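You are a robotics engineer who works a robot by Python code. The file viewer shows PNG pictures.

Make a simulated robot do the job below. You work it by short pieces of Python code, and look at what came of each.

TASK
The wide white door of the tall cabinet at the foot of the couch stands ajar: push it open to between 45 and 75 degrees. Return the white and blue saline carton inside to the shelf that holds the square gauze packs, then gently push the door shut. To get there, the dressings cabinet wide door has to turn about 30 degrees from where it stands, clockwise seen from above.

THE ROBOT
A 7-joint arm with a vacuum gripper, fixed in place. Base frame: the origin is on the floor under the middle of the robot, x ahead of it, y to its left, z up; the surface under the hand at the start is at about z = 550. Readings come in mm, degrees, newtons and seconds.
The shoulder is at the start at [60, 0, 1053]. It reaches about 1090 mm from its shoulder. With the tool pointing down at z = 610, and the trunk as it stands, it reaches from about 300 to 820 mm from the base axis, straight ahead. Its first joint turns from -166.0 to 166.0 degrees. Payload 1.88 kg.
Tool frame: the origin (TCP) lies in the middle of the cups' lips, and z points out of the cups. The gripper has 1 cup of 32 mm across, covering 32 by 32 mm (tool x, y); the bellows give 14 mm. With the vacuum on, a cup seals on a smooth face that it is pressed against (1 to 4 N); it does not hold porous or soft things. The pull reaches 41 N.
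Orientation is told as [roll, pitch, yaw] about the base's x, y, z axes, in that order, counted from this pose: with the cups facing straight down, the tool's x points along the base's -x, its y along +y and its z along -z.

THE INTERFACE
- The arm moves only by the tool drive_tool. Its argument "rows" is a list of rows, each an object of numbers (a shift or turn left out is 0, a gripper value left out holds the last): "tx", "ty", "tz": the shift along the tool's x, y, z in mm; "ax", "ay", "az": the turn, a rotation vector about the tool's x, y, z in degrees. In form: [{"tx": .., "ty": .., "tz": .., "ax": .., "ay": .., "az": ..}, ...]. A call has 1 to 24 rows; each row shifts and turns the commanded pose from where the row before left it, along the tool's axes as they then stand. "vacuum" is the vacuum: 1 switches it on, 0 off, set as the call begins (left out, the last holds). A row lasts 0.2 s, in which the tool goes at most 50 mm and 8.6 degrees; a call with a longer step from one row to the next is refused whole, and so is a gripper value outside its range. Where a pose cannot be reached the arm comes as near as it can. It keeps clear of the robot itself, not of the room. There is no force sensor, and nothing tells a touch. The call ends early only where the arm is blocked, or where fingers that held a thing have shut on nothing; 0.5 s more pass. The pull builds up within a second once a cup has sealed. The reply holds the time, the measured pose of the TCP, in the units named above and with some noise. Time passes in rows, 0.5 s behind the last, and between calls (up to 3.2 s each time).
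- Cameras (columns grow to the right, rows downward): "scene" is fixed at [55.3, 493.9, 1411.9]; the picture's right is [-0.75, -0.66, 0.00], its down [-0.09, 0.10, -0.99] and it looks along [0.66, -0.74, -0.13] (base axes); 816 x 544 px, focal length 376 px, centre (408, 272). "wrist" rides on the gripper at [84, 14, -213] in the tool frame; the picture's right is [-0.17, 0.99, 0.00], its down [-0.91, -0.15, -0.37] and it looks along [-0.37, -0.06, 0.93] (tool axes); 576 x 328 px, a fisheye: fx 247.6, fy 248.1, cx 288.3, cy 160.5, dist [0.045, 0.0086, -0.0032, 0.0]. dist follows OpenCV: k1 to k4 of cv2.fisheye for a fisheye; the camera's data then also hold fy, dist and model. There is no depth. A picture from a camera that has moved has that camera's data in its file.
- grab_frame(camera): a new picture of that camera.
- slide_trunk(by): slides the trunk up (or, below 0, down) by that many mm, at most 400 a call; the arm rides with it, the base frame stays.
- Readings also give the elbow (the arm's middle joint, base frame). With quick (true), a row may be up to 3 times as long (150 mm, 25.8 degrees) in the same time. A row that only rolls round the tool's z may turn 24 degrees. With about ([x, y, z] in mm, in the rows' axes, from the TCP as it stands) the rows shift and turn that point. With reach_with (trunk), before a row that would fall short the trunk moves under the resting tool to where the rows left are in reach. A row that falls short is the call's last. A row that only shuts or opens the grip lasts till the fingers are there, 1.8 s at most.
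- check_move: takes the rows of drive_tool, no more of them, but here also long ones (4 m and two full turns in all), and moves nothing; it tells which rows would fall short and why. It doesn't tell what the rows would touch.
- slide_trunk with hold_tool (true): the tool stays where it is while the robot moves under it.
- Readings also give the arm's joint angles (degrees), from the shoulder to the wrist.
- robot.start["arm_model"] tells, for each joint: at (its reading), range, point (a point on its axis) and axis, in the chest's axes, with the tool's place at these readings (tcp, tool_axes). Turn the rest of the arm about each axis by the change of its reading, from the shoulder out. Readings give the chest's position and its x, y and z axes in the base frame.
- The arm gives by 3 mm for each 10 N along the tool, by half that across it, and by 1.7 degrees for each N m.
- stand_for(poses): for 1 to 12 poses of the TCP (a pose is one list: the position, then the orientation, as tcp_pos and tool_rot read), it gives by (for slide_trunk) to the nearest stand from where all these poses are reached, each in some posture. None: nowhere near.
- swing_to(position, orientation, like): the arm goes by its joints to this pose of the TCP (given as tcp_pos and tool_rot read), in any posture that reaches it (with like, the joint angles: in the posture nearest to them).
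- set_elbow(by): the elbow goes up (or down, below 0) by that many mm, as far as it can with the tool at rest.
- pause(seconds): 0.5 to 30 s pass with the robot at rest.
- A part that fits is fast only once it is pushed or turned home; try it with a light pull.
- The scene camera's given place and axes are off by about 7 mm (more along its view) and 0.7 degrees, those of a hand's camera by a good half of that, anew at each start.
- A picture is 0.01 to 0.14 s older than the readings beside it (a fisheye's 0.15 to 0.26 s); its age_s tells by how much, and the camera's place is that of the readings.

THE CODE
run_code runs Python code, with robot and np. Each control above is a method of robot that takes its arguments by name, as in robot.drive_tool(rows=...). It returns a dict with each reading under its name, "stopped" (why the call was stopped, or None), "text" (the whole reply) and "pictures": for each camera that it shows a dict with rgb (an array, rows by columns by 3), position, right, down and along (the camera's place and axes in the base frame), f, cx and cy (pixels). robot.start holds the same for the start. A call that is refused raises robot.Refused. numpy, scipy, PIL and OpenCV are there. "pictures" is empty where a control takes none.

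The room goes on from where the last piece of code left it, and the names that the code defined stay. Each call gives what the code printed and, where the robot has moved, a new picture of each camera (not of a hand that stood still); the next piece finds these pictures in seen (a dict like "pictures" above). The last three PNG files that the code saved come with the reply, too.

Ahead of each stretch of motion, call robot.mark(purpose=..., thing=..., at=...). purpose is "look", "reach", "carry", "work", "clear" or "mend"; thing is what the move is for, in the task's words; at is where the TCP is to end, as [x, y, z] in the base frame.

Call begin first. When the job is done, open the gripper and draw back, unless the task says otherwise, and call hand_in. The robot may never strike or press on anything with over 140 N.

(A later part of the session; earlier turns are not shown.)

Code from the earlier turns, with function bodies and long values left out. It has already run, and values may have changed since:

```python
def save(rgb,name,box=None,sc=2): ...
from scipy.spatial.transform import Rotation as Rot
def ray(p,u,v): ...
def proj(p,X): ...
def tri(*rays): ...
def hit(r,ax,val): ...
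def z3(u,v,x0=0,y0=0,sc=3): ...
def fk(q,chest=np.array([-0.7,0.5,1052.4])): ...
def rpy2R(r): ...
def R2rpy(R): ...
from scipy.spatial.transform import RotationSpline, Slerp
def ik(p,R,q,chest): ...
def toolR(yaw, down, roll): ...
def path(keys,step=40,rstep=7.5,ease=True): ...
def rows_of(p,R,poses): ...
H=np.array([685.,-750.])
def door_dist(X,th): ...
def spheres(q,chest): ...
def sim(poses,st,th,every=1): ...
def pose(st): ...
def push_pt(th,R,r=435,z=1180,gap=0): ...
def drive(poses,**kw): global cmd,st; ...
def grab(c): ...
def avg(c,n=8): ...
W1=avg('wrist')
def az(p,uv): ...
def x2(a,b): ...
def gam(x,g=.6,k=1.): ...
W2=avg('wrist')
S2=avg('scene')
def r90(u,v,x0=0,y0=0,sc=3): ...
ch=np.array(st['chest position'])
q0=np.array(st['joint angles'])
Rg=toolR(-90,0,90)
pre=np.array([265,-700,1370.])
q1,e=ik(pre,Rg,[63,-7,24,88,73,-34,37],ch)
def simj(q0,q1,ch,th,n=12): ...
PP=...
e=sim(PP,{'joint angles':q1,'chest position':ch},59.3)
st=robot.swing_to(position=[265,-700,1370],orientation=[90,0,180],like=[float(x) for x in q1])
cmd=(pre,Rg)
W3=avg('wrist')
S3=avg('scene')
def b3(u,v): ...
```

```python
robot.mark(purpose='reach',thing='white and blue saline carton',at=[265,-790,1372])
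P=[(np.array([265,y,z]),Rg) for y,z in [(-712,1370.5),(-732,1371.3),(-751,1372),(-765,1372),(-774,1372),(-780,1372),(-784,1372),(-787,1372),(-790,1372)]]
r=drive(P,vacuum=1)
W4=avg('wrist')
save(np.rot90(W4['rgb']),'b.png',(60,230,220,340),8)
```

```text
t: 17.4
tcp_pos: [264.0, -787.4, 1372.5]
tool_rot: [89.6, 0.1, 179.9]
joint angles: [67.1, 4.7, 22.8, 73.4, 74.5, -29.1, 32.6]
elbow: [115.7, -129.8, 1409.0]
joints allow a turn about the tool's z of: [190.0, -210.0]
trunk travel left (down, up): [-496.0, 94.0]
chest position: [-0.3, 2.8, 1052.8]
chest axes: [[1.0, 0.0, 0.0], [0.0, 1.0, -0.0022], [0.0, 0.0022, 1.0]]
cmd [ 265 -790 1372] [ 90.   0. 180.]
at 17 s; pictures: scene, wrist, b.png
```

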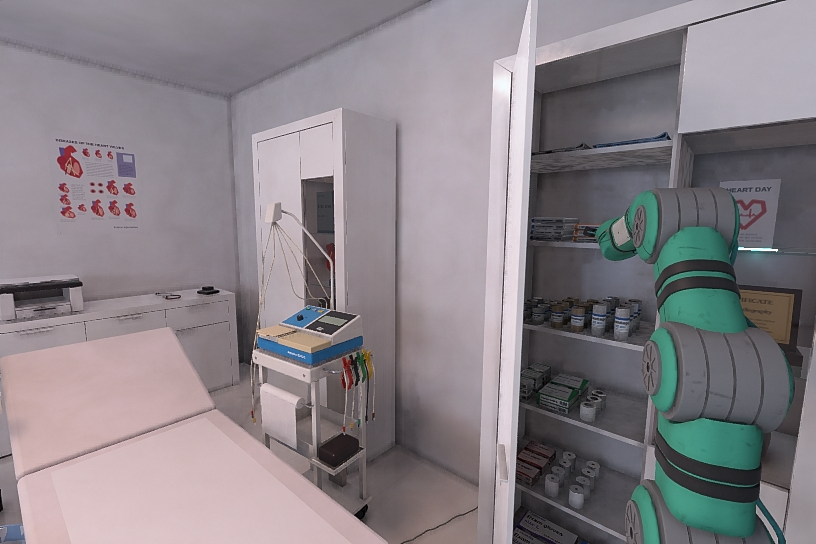

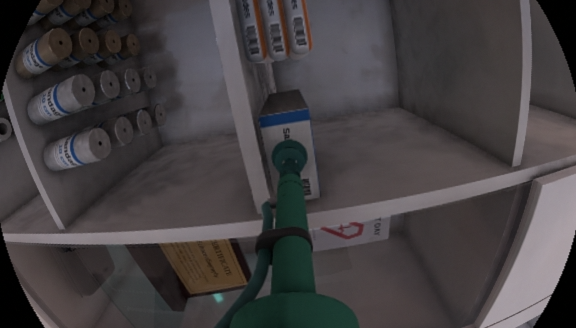

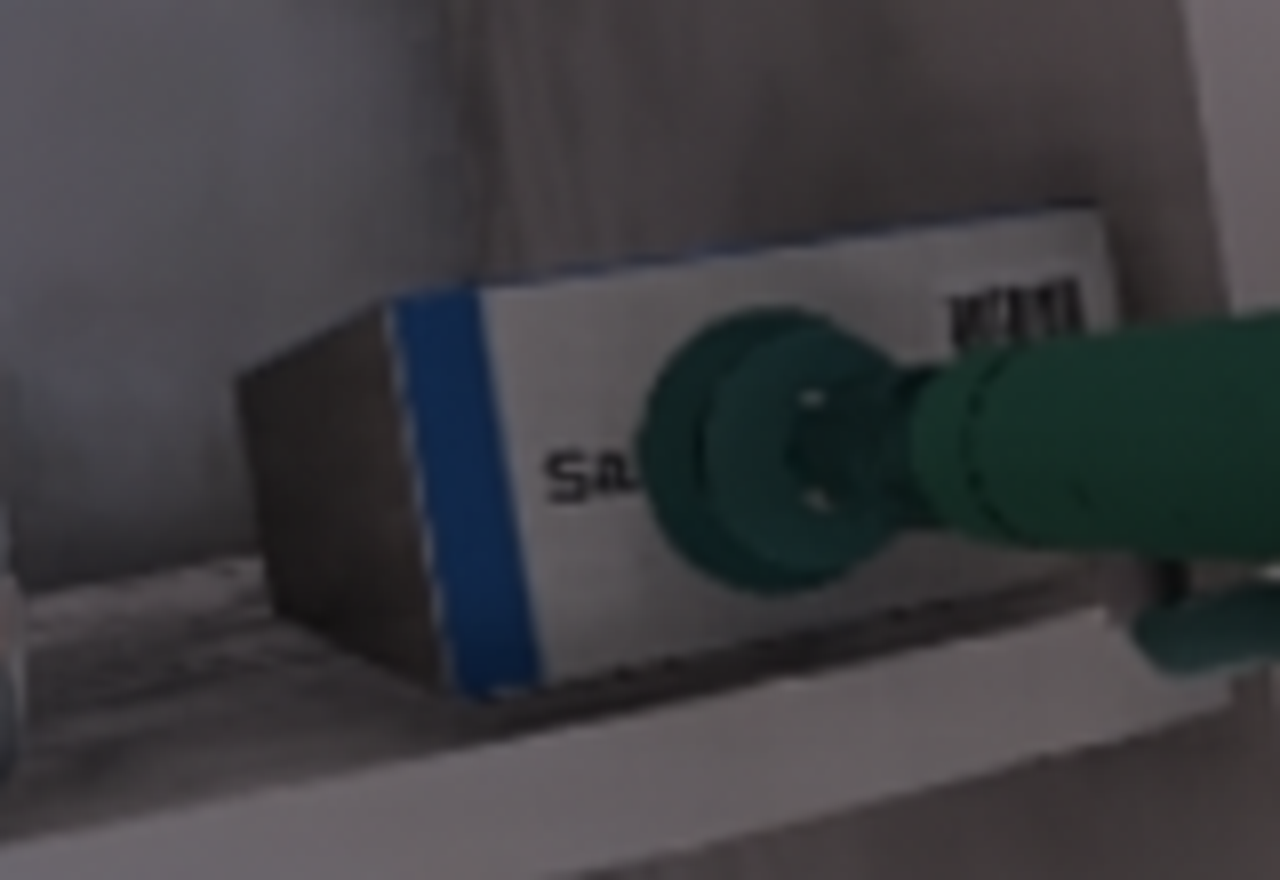

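```python
def b4(u,v): return ray(W4,*r90(u,v,60,230,8))
print(W4['position'],hit(b4(778,450),1,W4['position'][1]-211))
for y in (-785,-790,-795):
    print(y,[hit(b4(*uv),1,y) for uv in [(388,296),(455,700),(1098,208),(900,605)]])
print('shelf top/div',tri(b4(1228,703),b3(925,630),ray(W1,*r90(1128,372,120,95,7))))
print('shelf edge',[hit(b4(*uv),1,-772) for uv in [(10,842),(500,742),(1100,610)]],[hit(b3(*uv),1,-772) for uv in [(10,710),(350,638),(660,578)]])
print(robot.grab_frame(camera='wrist')['text'])
```

```text
[ 348.7 -574.3 1388.4] [ 267.6 -785.3 1374.3]
-785 [array([ 309.2, -785. , 1398. ]), array([ 309.3, -785. , 1353.8]), array([ 221.1, -785. , 1396.8]), array([ 255.6, -785. , 1353.8])]
-790 [array([ 308.3, -790. , 1398.3]), array([ 308.4, -790. , 1353. ]), array([ 218.1, -790. , 1397. ]), array([ 253.4, -790. , 1353. ])]
-795 [array([ 307.3, -795. , 1398.5]), array([ 307.4, -795. , 1352.1]), array([ 215.1, -795. , 1397.2]), array([ 251.2, -795. , 1352.2])]
shelf top/div (array([ 221.3, -771.6, 1334.7]), [1.0, 1.0, 0.0])
shelf edge [array([ 358.3, -772. , 1350.8]), array([ 307.9, -772. , 1350.7]), array([ 236.5, -772. , 1350.3])] [array([ 361. , -772. , 1349.6]), array([ 311.3, -772. , 1350.5]), array([ 263.5, -772. , 1350.3])]
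taken
at 17 s; pictures: none, as the robot has not moved
```

```python
robot.mark(purpose='carry',thing='white and blue saline carton',at=[275,-775,1398])
P=[(np.array(p,float),Rg) for p in [(266,-790,1375),(268,-789,1381),(271,-786,1388),(273.5,-781,1394),(275,-775,1398)]]
r=drive(P)
W5=avg('wrist');S5=avg('scene')
save(np.rot90(W5['rgb']),'b.png',(60,230,220,340),8)
```

```text
t: 19.5
tcp_pos: [277.3, -776.1, 1396.6]
tool_rot: [90.1, 0.2, 179.9]
joint angles: [65.4, 5.0, 19.8, 73.7, 79.9, -30.2, 27.4]
elbow: [117.0, -125.1, 1415.8]
joints allow a turn about the tool's z of: [190.0, -200.0]
trunk travel left (down, up): [-496.0, 94.0]
chest position: [-0.3, 2.8, 1052.8]
chest axes: [[1.0, 0.0, 0.0], [0.0, 1.0, -0.0021], [0.0, 0.0021, 1.0]]
cmd [ 275. -775. 1398.] [ 90.   0. 180.]
at 19 s; pictures: scene, wrist, b.png
```

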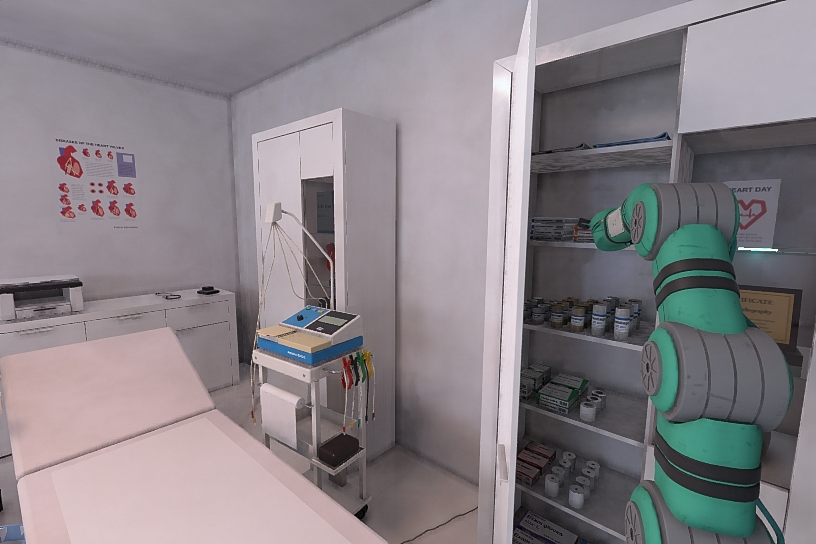

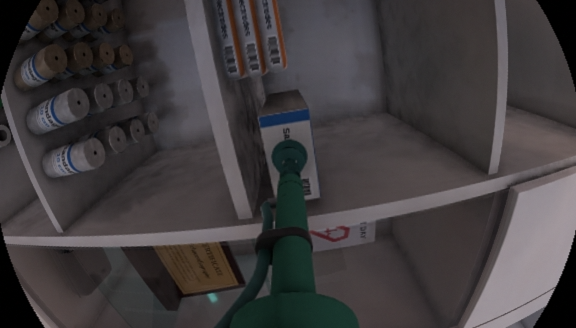

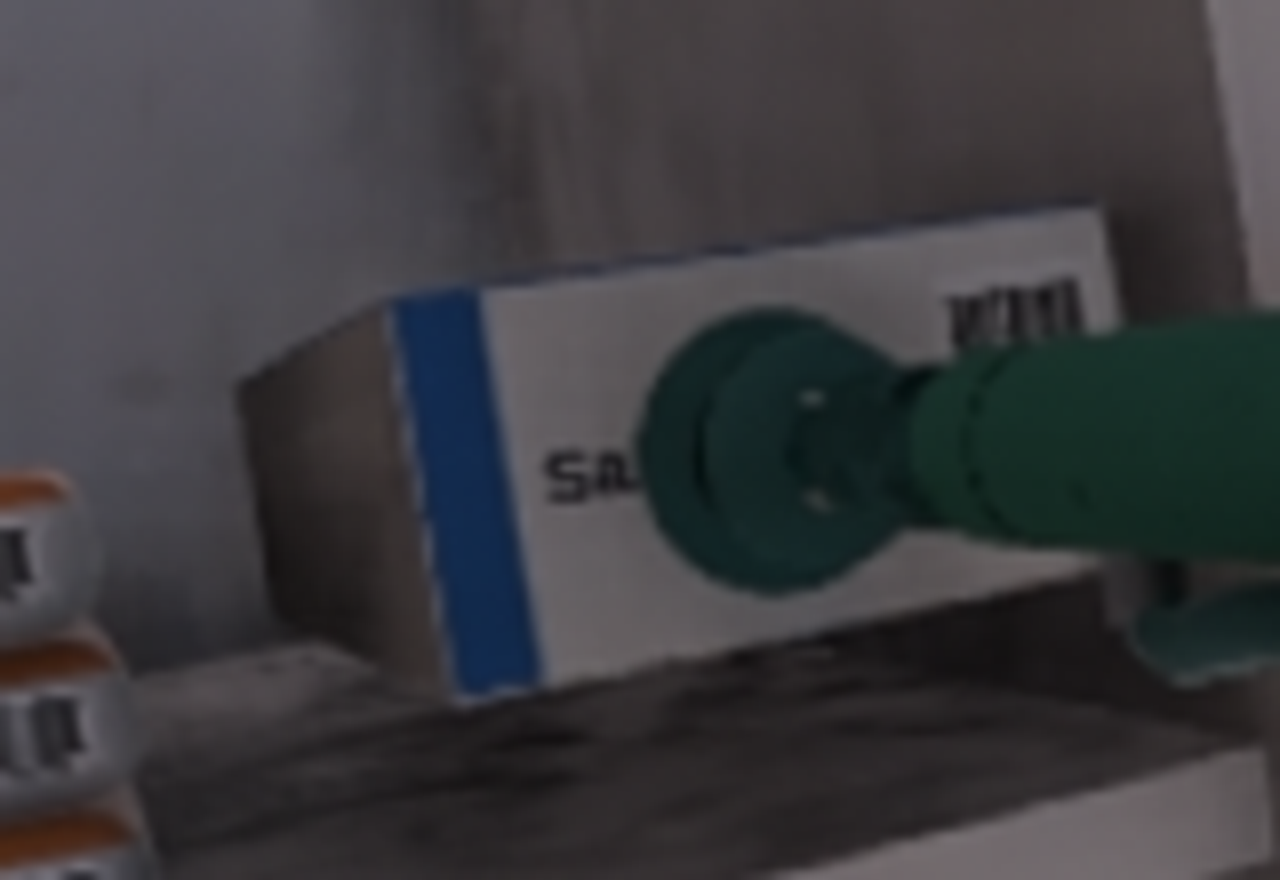

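```python
def poly(pts,R,step=40,rad=60,acc=10):
    # polyline with rounded corners, ramped speed; R: one orientation or one per point
    pts=[np.array(p,float) for p in pts];D=[pts[0]];U=[0.]
    for i in range(1,len(pts)-1):
        a,b,c=pts[i-1:i+2];la,lc=np.linalg.norm(a-b),np.linalg.norm(c-b)
        ra,rc=min(rad,la*.5),min(rad,lc*.5)
        p0=b+(a-b)/la*ra;p2=b+(c-b)/lc*rc
        for t in np.linspace(0,1,15):
            D.append((1-t)**2*p0+2*t*(1-t)*b+t*t*p2);U.append((1-t)**2*(i-ra/la)+2*t*(1-t)*i+t*t*(i+rc/lc))
    D.append(pts[-1]);U.append(len(pts)-1.);D=np.array(D)
    c=np.r_[0,np.cumsum(np.linalg.norm(np.diff(D,axis=0),axis=1)+1e-9)]
    n=1
    while True:
        w=np.array([min(step,acc*(i+1),acc*(n-i)) for i in range(n)],float)
        if w.sum()>=c[-1]: break
        n+=1
    ss=np.cumsum(w)/w.sum()*c[-1]
    if isinstance(R,list): sl=Slerp(np.arange(len(pts)),Rot.from_matrix(np.array(R)));fR=lambda x: sl(min(np.interp(x,c,U),len(pts)-1)).as_matrix()
    else: fR=lambda x:R
    return [(np.array([np.interp(x,c,D[:,k]) for k in range(3)]),fR(x)) for x in ss]
PC=poly([cmd[0],(275,-572,1400),(275,-572,815),(287,-660,805)],Rg,step=42,rad=45)
print(len(PC));e=sim(PC,st,59.3)
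print(robot.check_move(rows=rows_of(*cmd,PC[::2]+[PC[-1],(np.array([295,-800,770.]),Rg)]))['text'])
```

```text
24
0 [ 275.  -765.3 1398.1] [ 65.    3.   20.4  75.4  79.6 -30.6  28. ] e0 cam 128 elbow [ 112.4 -111.3 1417.7]
1 [ 275.  -745.9 1398.3] [ 64.   -0.1  21.3  78.3  79.5 -31.9  29. ] e0 cam 118 elbow [ 106.8  -94.9 1422.2]
2 [ 275.  -716.8 1398.6] [ 62.4  -4.5  22.4  82.4  79.8 -33.9  30. ] e0 cam 103 elbow [  97.6  -70.9 1427.7]
3 [ 275.  -678.1 1399. ] [ 60.1 -10.1  23.3  87.7  81.2 -36.8  30.6] e0 cam 83 elbow [  83.8  -40.1 1432.6]
4 [ 275.  -637.3 1399.4] [ 57.1 -15.5  23.7  93.   83.5 -40.1  30.4] e0 cam 62 elbow [  67.2   -9.8 1435.1]
5 [ 275.  -596.9 1396.7] [ 53.7 -20.6  24.   98.1  86.2 -44.   30.5] e0 cam 42 elbow [  48.3   17.4 1434.5]
6 [ 275.  -572.9 1366.7] [ 51.3 -24.6  27.1 102.9  84.2 -47.9  36.3] e0 cam 33 elbow [  37.9   29.1 1430.1]
7 [ 275. -572. 1326.] [ 51.2 -25.7  31.3 105.3  79.3 -50.4  44.6] e0 cam 33 elbow [  42.3   23.5 1425.6]
8 [ 275.  -572.  1285.3] [ 51.2 -26.1  35.5 107.1  75.1 -53.4  52.6] e0 cam 33 elbow [  49.5   14.6 1420.6]
9 [ 275.  -572.  1244.6] [ 51.2 -25.9  39.8 108.3  71.6 -56.9  60.3] e0 cam 33 elbow [  59.     2.8 1414.8]
10 [ 275.  -572.  1203.8] [ 51.2 -25.   44.1 108.8  69.  -60.9  67.5] e0 cam 33 elbow [  70.7  -11.8 1407.6]
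11 [ 275.  -572.  1163.1] [ 51.2 -23.5  48.4 108.7  67.1 -65.2  74.4] e0 cam 33 elbow [  84.4  -28.9 1398.4]
12 [ 275.  -572.  1122.4] [ 51.2 -21.4  52.9 107.8  65.9 -69.9  80.9] e0 cam 33 elbow [  99.9  -48.1 1386.5]
13 [ 275.  -572.  1081.7] [ 51.2 -18.6  57.3 106.1  65.4 -74.6  87. ] e0 cam 33 elbow [ 116.6  -68.9 1371.4]
14 [ 275. -572. 1041.] [ 51.2 -15.3  61.8 103.5  65.3 -79.3  92.6] e0 cam 33 elbow [ 133.8  -90.3 1352.5]
15 [ 275.  -572.  1000.2] [ 51.2 -11.3  66.1 100.   65.7 -83.8  97.8] e0 cam 33 elbow [ 150.8 -111.5 1329.8]
16 [ 275.  -572.   959.5] [ 51.2  -6.7  70.2  95.7  66.4 -88.  102.4] e0 cam 33 elbow [ 167.  -131.6 1303.3]
17 [ 275.  -572.   918.8] [ 51.2  -1.5  74.   90.6  67.3 -91.9 106.6] e0 cam 33 elbow [ 181.9 -150.2 1273.5]
18 [ 275.  -572.   878.1] [ 51.2   4.3  77.4  84.9  68.3 -95.3 110.2] e0 cam 33 elbow [ 195.1 -166.5 1240.9]
19 [ 275.5 -575.5  837.8] [ 51.5  11.1  79.7  78.2  68.8 -97.8 112.9] e0 cam 33 elbow [ 206.  -182.2 1205.8]
20 [ 279.2 -602.9  812.7] [ 53.7  18.3  78.4  71.5  66.2 -96.6 112.2] e0 cam 41 elbow [ 210.1 -202.8 1179.1]
21 [ 283.1 -631.4  808.3] [ 55.7  22.3  75.7  68.   63.3 -93.9 110.2] e0 cam 52 elbow [ 209.4 -217.4 1169.9]
22 [ 285.7 -650.5  806.1] [ 56.9  24.9  73.8  65.7  61.5 -92.  108.7] e0 cam 60 elbow [ 208.9 -226.7 1164. ]
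23 [ 287. -660.  805.] [ 57.5  26.2  72.8  64.6  60.6 -91.  108. ] e0 cam 64 elbow [ 208.6 -231.3 1161. ]
every row is in reach
at 19 s; pictures: scene, wrist
```

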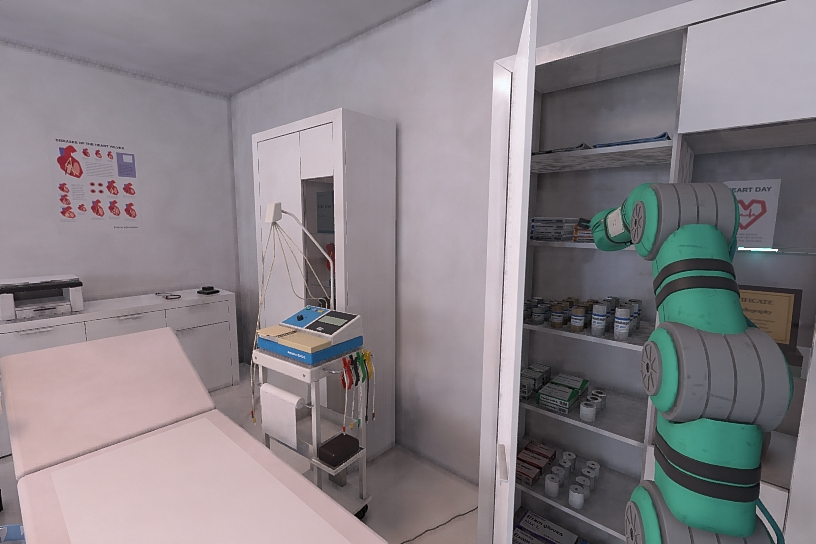

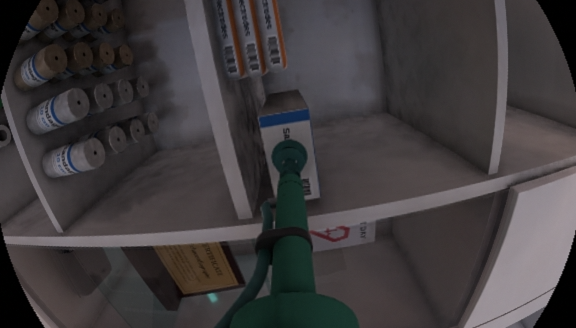

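```python
robot.mark(purpose='carry',thing='white and blue saline carton',at=[287,-660,805])
r=drive(PC)
W6=avg('wrist');S6=avg('scene')
save(gam(np.rot90(W6['rgb']),.8,1.2),'a.png',None,3)
save(gam(np.rot90(W6['rgb']),.8,1.2),'b.png',(0,230,220,370),6)
save(gam(S6['rgb'],.8,1.2),'c.png',(510,340,690,470),7)
```

```text
t: 25.0
tcp_pos: [286.4, -660.1, 803.1]
tool_rot: [89.9, 0.0, 180.0]
joint angles: [57.5, 27.9, 69.3, 67.8, 61.0, -92.4, 109.4]
elbow: [214.9, -238.4, 1164.3]
joints allow a turn about the tool's z of: [70.0, -290.0]
trunk travel left (down, up): [-496.0, 94.0]
chest position: [-0.2, 0.8, 1052.6]
chest axes: [[1.0, 0.0, -0.0002], [0.0, 1.0, -0.001], [0.0002, 0.001, 1.0]]
cmd [ 287. -660.  805.] [ 90.   0. 180.]
at 25 s; pictures: scene, wrist, a.png, b.png, c.png
```

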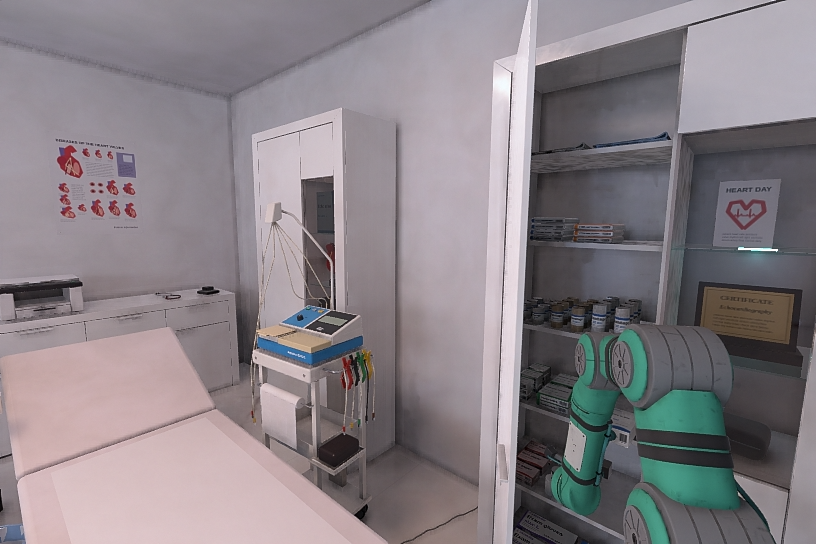

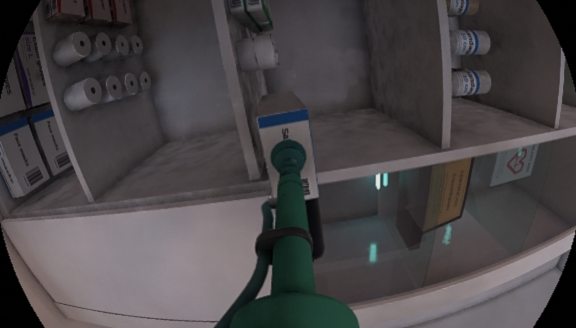

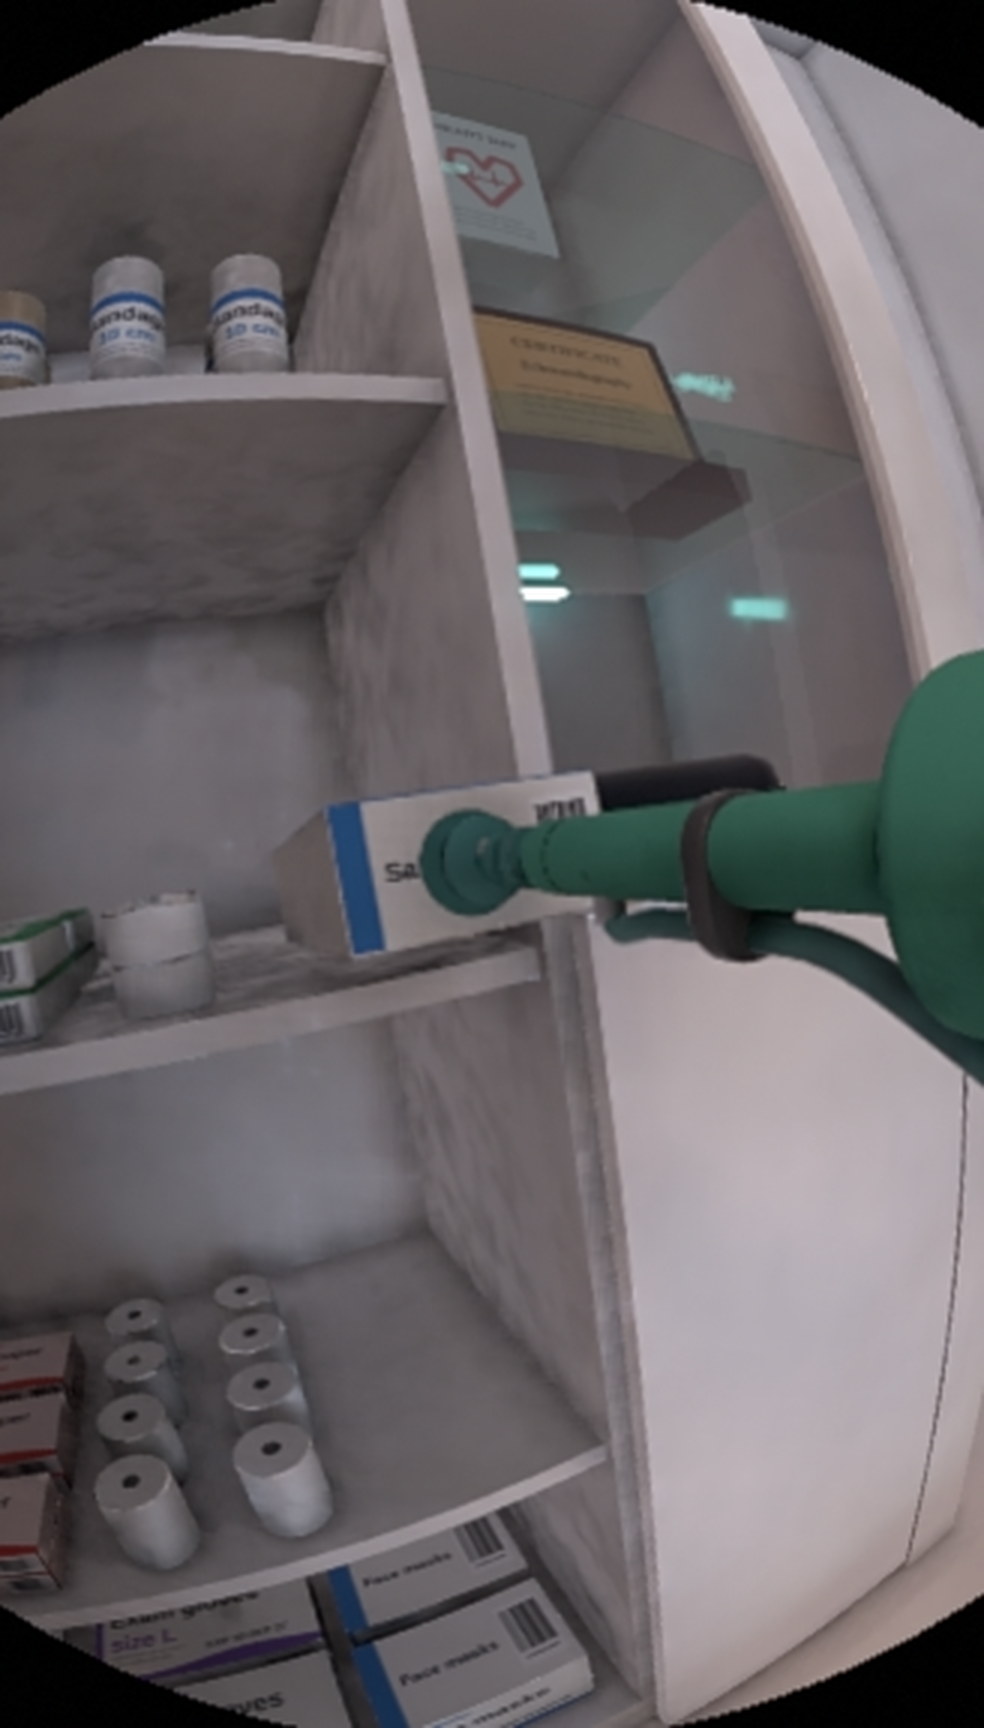

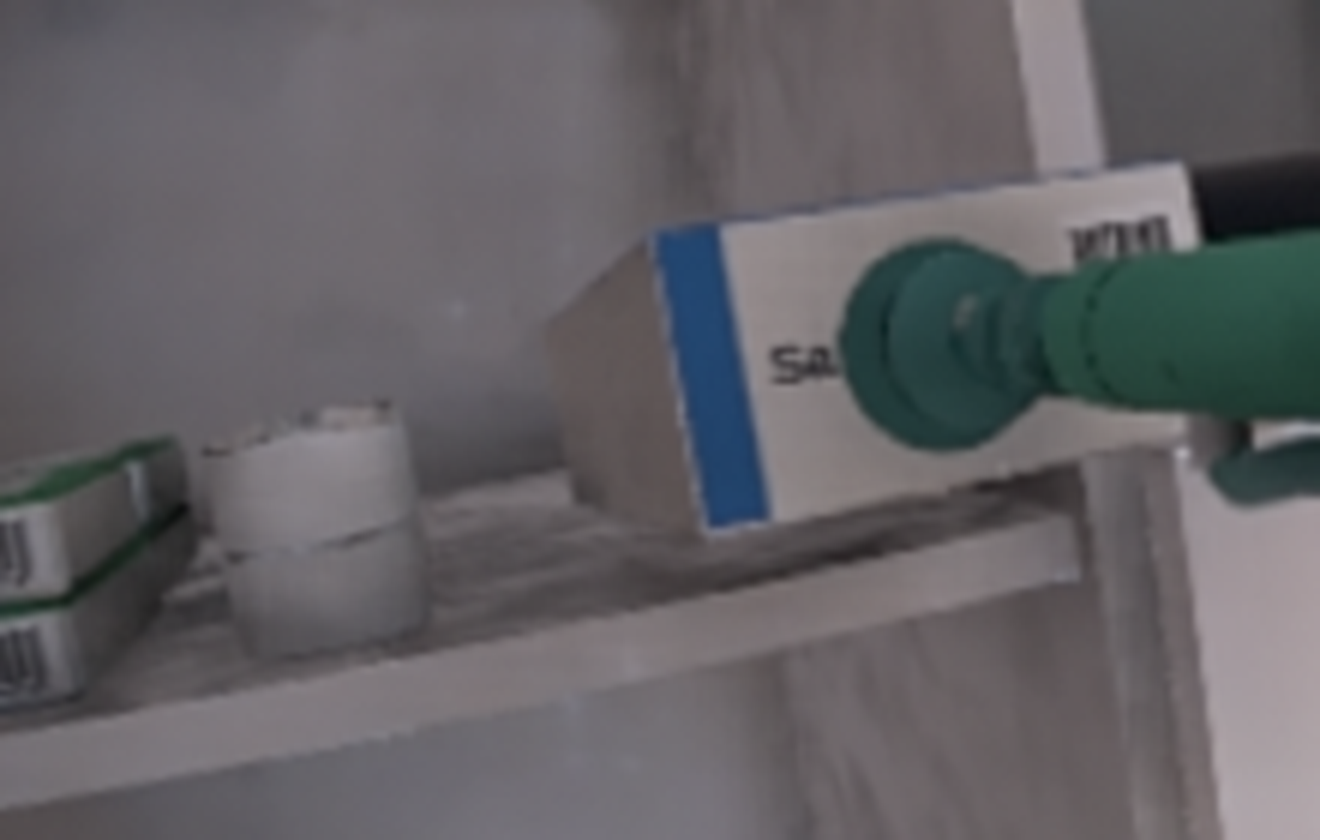

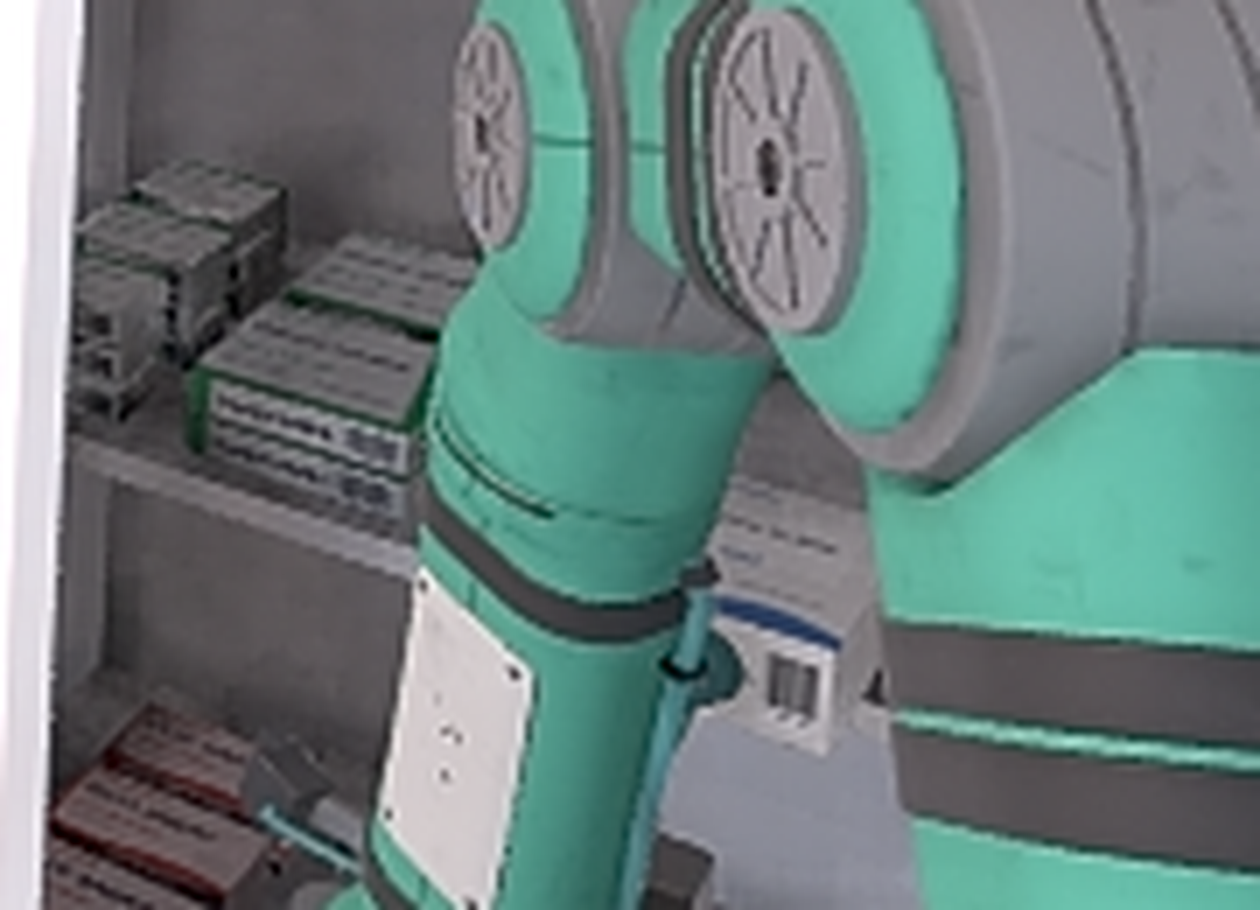

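```python
def b6(u,v): return ray(W6,*r90(u,v,0,230,6))
print(W6['position'])
print('shelf edge',[hit(b6(*uv),1,-772) for uv in [(5,738),(500,641),(1068,512),(1077,580),(380,740)]])
print('roll',hit(b6(428,600),1,-813),hit(b6(232,610),1,-813))
yf=W6['position'][1]-211
print('front',[hit(b6(*uv),1,yf) for uv in [(652,232),(708,535),(1185,163),(1100,455),(945,345)]])
for D in (150,165): print('rear',[hit(b6(*uv),1,yf-D) for uv in [(546,322),(577,502)]])
```

```text
[ 370.8 -447.1  817.5]
shelf edge [array([ 469.3, -772. ,  748.9]), array([ 358.7, -772. ,  749. ]), array([ 220.7, -772. ,  749.5]), array([ 221. , -772. ,  732.3]), array([ 389. , -772. ,  732.8])]
roll [ 372.4 -813.   753.9] [ 419.5 -813.   760.5]
front [array([ 331.3, -658.1,  826.4]), array([ 330.5, -658.1,  781.9]), array([ 242.8, -658.1,  825.5]), array([ 266.3, -658.1,  781.2]), array([ 289.6, -658.1,  803. ])]
rear [array([ 332.3, -808.1,  815.2]), array([ 332.4, -808.1,  771.1])]
rear [array([ 330.7, -823.1,  815.1]), array([ 330.8, -823.1,  769.1])]
at 25 s; pictures: none, as the robot has not moved
```

```python
robot.mark(purpose='carry',thing='white and blue saline carton',at=[295,-800,771])
P=[(np.array(p,float),Rg) for p in [(288,-670,805),(290,-690,805),(292,-716,804),(294,-743,803),(295,-767,802),(295,-785,799),(295,-796,794),(295,-800,787),(295,-800,781),(295,-800,776),(295,-800,773),(295,-800,771)]]
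r=drive(P)
W7=avg('wrist')
save(gam(np.rot90(W7['rgb']),.8,1.2),'b.png',(0,230,220,370),6)
```

```text
t: 27.8
tcp_pos: [295.3, -799.3, 772.4]
tool_rot: [90.9, 0.0, 179.8]
joint angles: [64.5, 51.0, 53.9, 47.5, 50.3, -78.2, 99.5]
elbow: [204.3, -301.5, 1091.6]
joints allow a turn about the tool's z of: [80.0, -280.0]
trunk travel left (down, up): [-496.0, 94.0]
chest position: [-0.3, 0.5, 1052.6]
chest axes: [[1.0, 0.0, -0.0001], [0.0, 1.0, -0.0008], [0.0001, 0.0008, 1.0]]
cmd [ 295. -800.  771.] [ 90.   0. 180.]
at 28 s; pictures: scene, wrist, b.png
```

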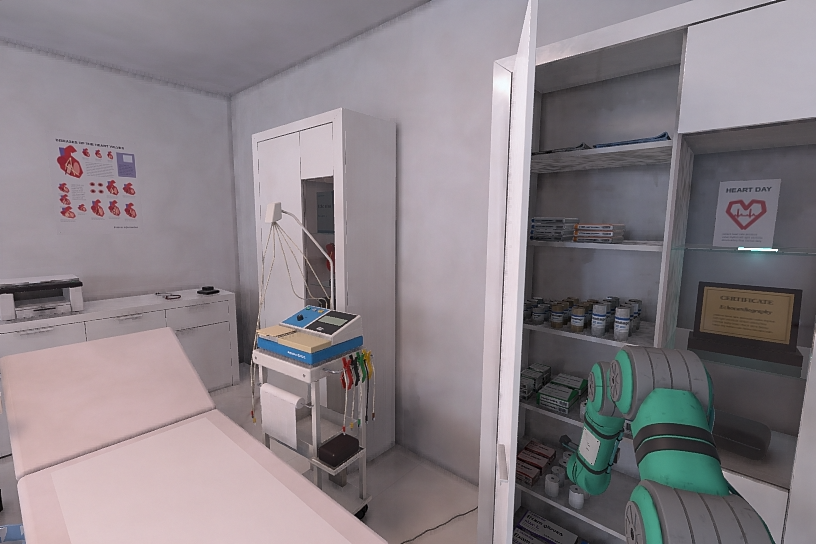

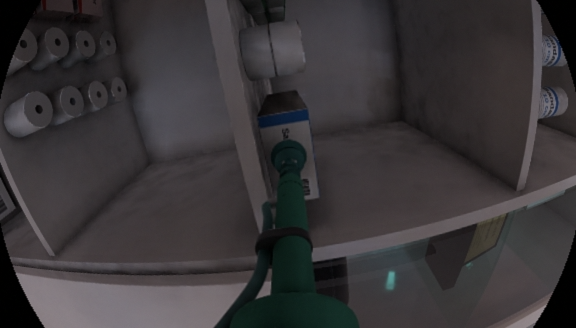

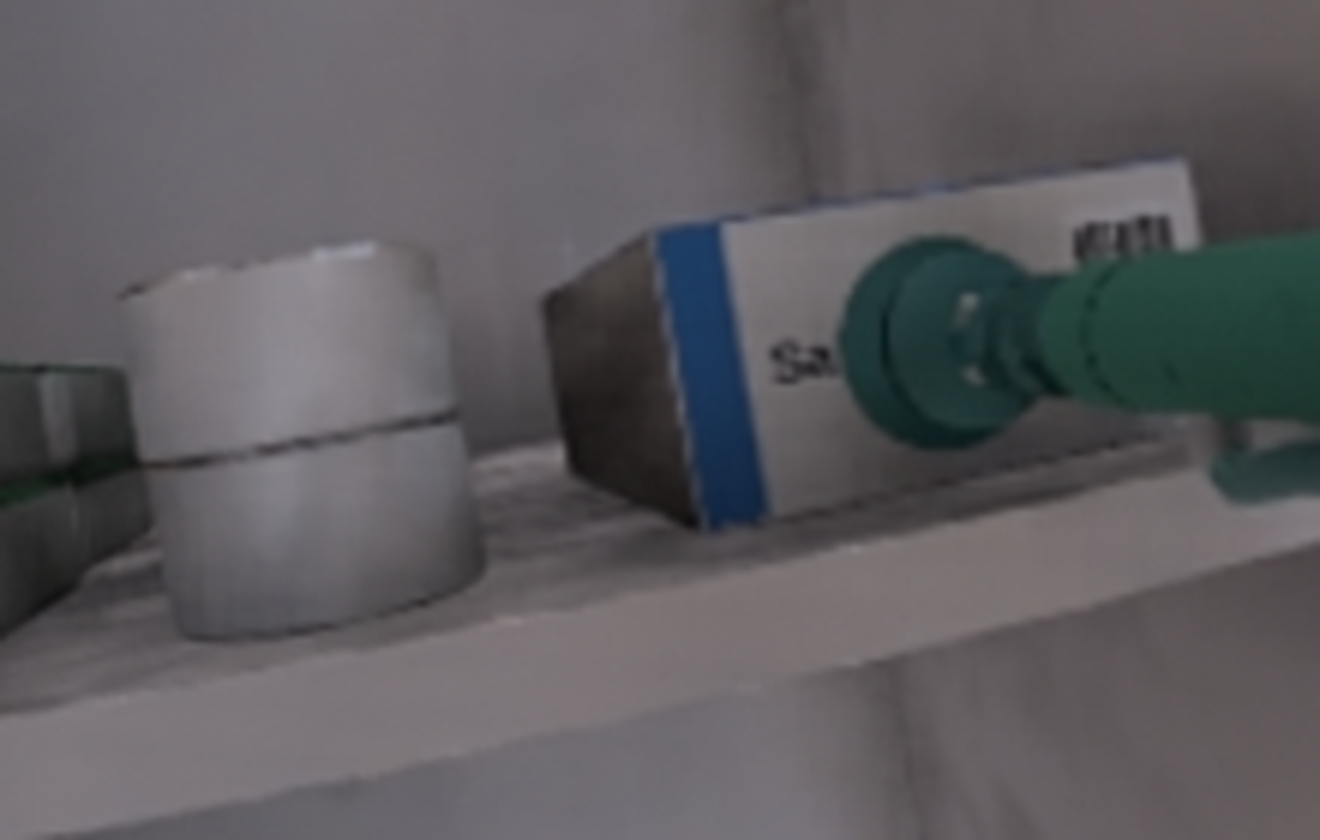

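```python
def b7(u,v): return ray(W7,*r90(u,v,0,230,6))
print(W7['position'])
print('shelf edge',[hit(b7(*uv),1,-772) for uv in [(5,720),(510,621),(850,548),(1180,472)]])
yf=W7['position'][1]-211
print('front',[hit(b7(*uv),1,yf) for uv in [(652,230),(706,531),(1100,452)]])
print('rear',[hit(b7(*uv),1,yf-160) for uv in [(541,296),(570,472)]])
print('roll foot',hit(b7(330,626),1,-790))
```

```text
[ 379.6 -586.7  782.3]
shelf edge [array([ 435.1, -772. ,  748.9]), array([ 371.1, -772. ,  748.9]), array([ 326.2, -772. ,  748.9]), array([ 275.9, -772. ,  748.7])]
front [array([ 340. , -797.7,  795.3]), array([ 339.7, -797.7,  751.2]), array([ 275.4, -797.7,  750.3])]
rear [array([ 340.3, -957.7,  793.2]), array([ 340.7, -957.7,  749.1])]
roll foot [ 394.2 -790.   749.9]
at 28 s; pictures: none, as the robot has not moved
```

```python
print('upper door corner',tri(ray(W3,*r90(470,239)),ray(S2,*z3(835,400,400))),tri(ray(W3,*r90(470,239)),ray(W4,538,178)))
print('lower door corner',tri(b6(1178,452),ray(W1,*r90(890,1076,120,310,7))),tri(b6(1178,452),ray(W1,*r90(890,1076,120,310,7)),ray(S2,*z3(745,1338,400))))
print('lower door foot',tri(ray(W6,*r90(664,1722)),ray(W1,*r90(647,1663))),tri(ray(W6,*r90(664,1722)),ray(W1,*r90(647,1663)),ray(W2,*r90(838,1660))))
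def close_pt(th,R,r=420,z=1080,gap=0):
    u=np.array([-np.cos(np.radians(th)),np.sin(np.radians(th)),0]);n=np.array([u[1],-u[0],0])
    c=np.r_[H,z]+u*r+n*gap
    return c+n*16*np.sqrt(max(0,1-(n@R[:,2])**2))
Rc=toolR(-105,0,90)
pts=[(295,-800,770),(290,-735,772),(268,-560,900),(300,-400,1030),(395,-272,1080),(490,-285,1080),close_pt(59.3,Rc,gap=22)]
Rs=[Rg,Rg,toolR(-93,0,90),toolR(-101,0,90),Rc,Rc,Rc]
PR=poly(pts,Rs,step=46,rad=60,acc=13)
print(len(PR));e=sim(PR,st,59.3)
thc=np.linspace(59,0,8)
PK=[(close_pt(t,toolR(-90-15*t/59.3,0,90)),toolR(-90-15*t/59.3,0,90)) for t in thc]
sim(PK,e,thc)
print(robot.check_move(rows=rows_of(*cmd,PR[::2]+[PR[-1]]+PK))['text'])
```

```text
upper door corner (array([ 207.1, -737.6, 1642.8]), [3.7, 3.7]) (array([ 192.6, -770.7, 1681.1]), [1.9, 1.9])
lower door corner (array([ 204. , -739.9,  762.6]), [2.1, 2.1]) (array([ 205.4, -739. ,  762.3]), [1.9, 3.0, 2.3])
lower door foot (array([ 200.7, -747.3,  -16.6]), [4.1, 4.1]) (array([ 197.8, -746.7,  -15.7]), [6.1, 3.7, 5.8])
21
0 [ 294.  -787.5  770.4] [ 64.   48.8  55.5  49.5  50.8 -78.8 100.2] e0 fore0 119 elbow [ 204.6 -298.  1096.3]
1 [ 292.1 -762.7  771.3] [ 63.   45.3  58.8  52.4  52.5 -81.9 102.3] e0 cam 112 elbow [ 206.3 -288.2 1106.2]
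2 [ 288.7 -727.2  782.4] [ 61.5  38.8  63.4  57.5  55.  -85.8 104.9] e0 cam 97 elbow [ 207.4 -271.8 1127.3]
3 [ 284.3 -689.6  805.2] [ 59.2  30.5  67.7  63.8  59.1 -89.  106.5] e0 cam 79 elbow [ 208.6 -249.9 1156.8]
4 [ 279.8 -654.1  831.2] [ 56.8  22.1  71.   70.6  62.8 -91.4 107.6] e0 cam 63 elbow [ 207.4 -226.2 1187. ]
5 [ 275.4 -618.6  857.1] [ 54.1  13.9  73.4  77.5  66.8 -93.3 108.4] e0 cam 48 elbow [ 204.5 -200.3 1215.7]
6 [ 272.  -583.2  883.3] [ 50.8   6.   74.8  84.4  71.2 -94.6 108.5] e0 cam 31 elbow [ 200.1 -172.4 1243.2]
7 [ 272.5 -548.1  910.2] [ 46.3  -1.2  75.   90.9  77.2 -95.5 107.5] e0 cam 20 elbow [ 195.7 -142.4 1268.8]
8 [ 277.3 -513.7  937.6] [ 40.4  -7.2  74.   96.1  85.3 -96.3 105.1] e0 cam 24 elbow [ 191.2 -112.  1291.7]
9 [ 284.  -479.8  965.1] [ 33.9 -12.2  72.2 100.3  94.1 -97.5 102. ] e0 cam 41 elbow [ 183.5  -83.4 1312. ]
10 [ 290.8 -445.9  992.7] [ 27.3 -16.4  69.9 103.5 103.4 -99.6  98.7] e0 cam 64 elbow [ 172.1  -58.2 1329.5]
11 [ 301.3 -411.3 1018. ] [  20.4  -19.1   67.8  104.6  113.5 -103.3   95.9] e0 body 85 elbow [ 162.5  -38.2 1341.9]
12 [ 319.1 -376.3 1038.1] [  13.4  -19.8   66.1  103.3  123.3 -108.3   94.3] e0 shaft 75 elbow [ 160.   -23.9 1348.2]
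13 [ 343.  -342.1 1052.6] [   7.1  -18.3   64.9   99.7  132.3 -114.    94. ] e0 shaft 59 elbow [ 167.5  -13.4 1348.9]
14 [ 368.6 -308.6 1065.8] [   1.7  -15.5   63.7   94.9  140.7 -120.2   94.6] e0 shaft 43 elbow [ 180.1   -3.5 1347.2]
15 [ 402.7 -283.2 1076.4] [  -1.6  -10.5   62.    87.9  147.  -125.7   94.8] e0 shaft 39 elbow [ 202.8    4.3 1340.8]
16 [ 445.9 -279.1 1080. ] [  -2.    -3.9   60.    80.2  147.6 -127.1   92.7] e0 shaft 35 elbow [ 232.3    6.2 1329. ]
17 [ 483.9 -299.5 1080. ] [   0.5    2.4   57.8   73.6  144.1 -125.2   88.6] e0 shaft 41 elbow [ 259.3   -1.5 1315.8]
18 [ 495.2 -334.6 1080. ] [   4.4    4.7   56.7   71.5  138.7 -121.    84.8] e0 shaft 33 elbow [ 267.9  -15.7 1311.1]
19 [ 497.8 -359.5 1080. ] [   7.1    5.7   56.1   70.7  135.2 -118.    82.6] e0 shaft 22 elbow [ 270.7  -26.  1309.4]
20 [ 499.1 -371.9 1080. ] [   8.4    6.2   55.8   70.3  133.4 -116.6   81.5] e0 shaft 17 elbow [ 272.1  -31.2 1308.4]
0 [ 478.2 -384.3 1080. ] [  10.1    3.    57.1   73.7  131.2 -114.5   81.7] e0 shaft -5 elbow [ 258.1  -35.3 1315.9]
1 [ 425.8 -419.4 1080. ] [  15.6   -6.    60.    83.4  121.9 -106.9   81.4] e0 shaft -6 elbow [ 216.3  -43.6 1335. ]
2 [ 379.2 -462.  1080. ] [ 23.2 -12.4  61.3  91.  110.4 -98.5  80.7] e0 shaft -8 elbow [ 181.6  -52.3 1347.3]
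3 [ 339.4 -511.2 1080. ] [ 32.7 -15.6  61.5  95.4  97.1 -89.6  80.2] e0 shaft -9 elbow [ 157.4  -62.8 1353.8]
4 [ 307.5 -565.9 1080. ] [ 42.9 -15.5  61.1  96.   83.  -80.8  80.5] e0 shaft -11 elbow [ 144.4  -78.9 1354.9]
5 [ 284.1 -624.9 1080. ] [ 52.3 -12.3  60.2  92.8  69.6 -72.8  81.5] e0 shaft -13 elbow [ 139.6 -103.6 1350.6]
6 [ 269.8 -686.7 1080. ] [ 59.8  -6.5  58.6  86.5  58.1 -65.7  82.6] e0 shaft -14 elbow [ 139.  -136.7 1340.8]
7 [ 265. -750. 1080.] [ 65.2   1.4  55.9  78.2  48.8 -59.1  83.4] e0 shaft -16 elbow [ 140.5 -175.1 1325.2]
every row is in reach
at 28 s; pictures: scene, wrist
```

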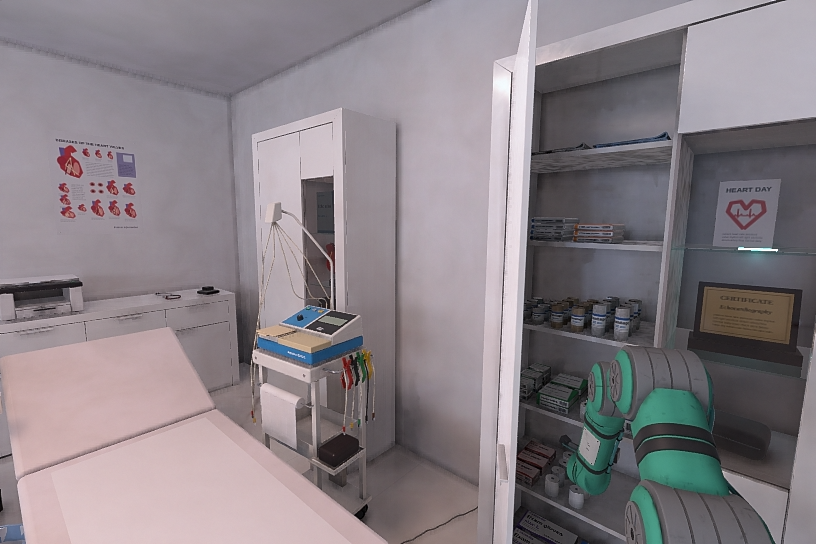

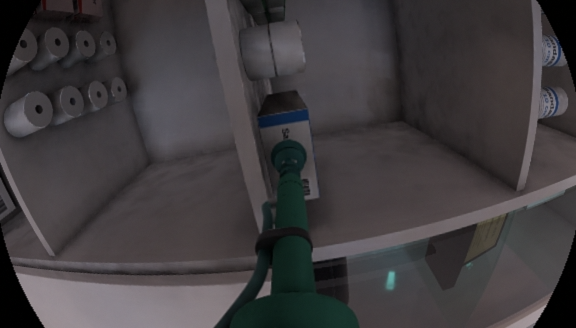

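```python
robot.mark(purpose='clear',thing='white and blue saline carton',at=[293,-750,771])
P=[(np.array(p,float),Rg) for p in [(295,-800,769.5),(295,-800,769.5),(295,-800,769.5),(295,-799,769.5),(295,-795,769.5),(295,-784,770),(294,-765,770.5),(293,-750,771)]]
r=drive(P,vacuum=0)
W8=avg('wrist')
save(gam(np.rot90(W8['rgb']),.8,1.2),'b.png',(0,230,220,370),6)
```

```text
t: 30.6
tcp_pos: [292.9, -749.9, 771.8]
tool_rot: [90.1, 0.0, 180.0]
joint angles: [62.4, 43.3, 60.7, 53.6, 53.5, -83.4, 103.2]
elbow: [211.1, -281.9, 1111.3]
joints allow a turn about the tool's z of: [70.0, -280.0]
trunk travel left (down, up): [-496.0, 94.0]
chest position: [0.3, 0.1, 1051.5]
chest axes: [[1.0, 0.0, -0.0002], [0.0, 1.0, 0.0007], [0.0002, -0.0007, 1.0]]
cmd [ 293. -750.  771.] [ 90.   0. 180.]
at 31 s; pictures: scene, wrist, b.png
```

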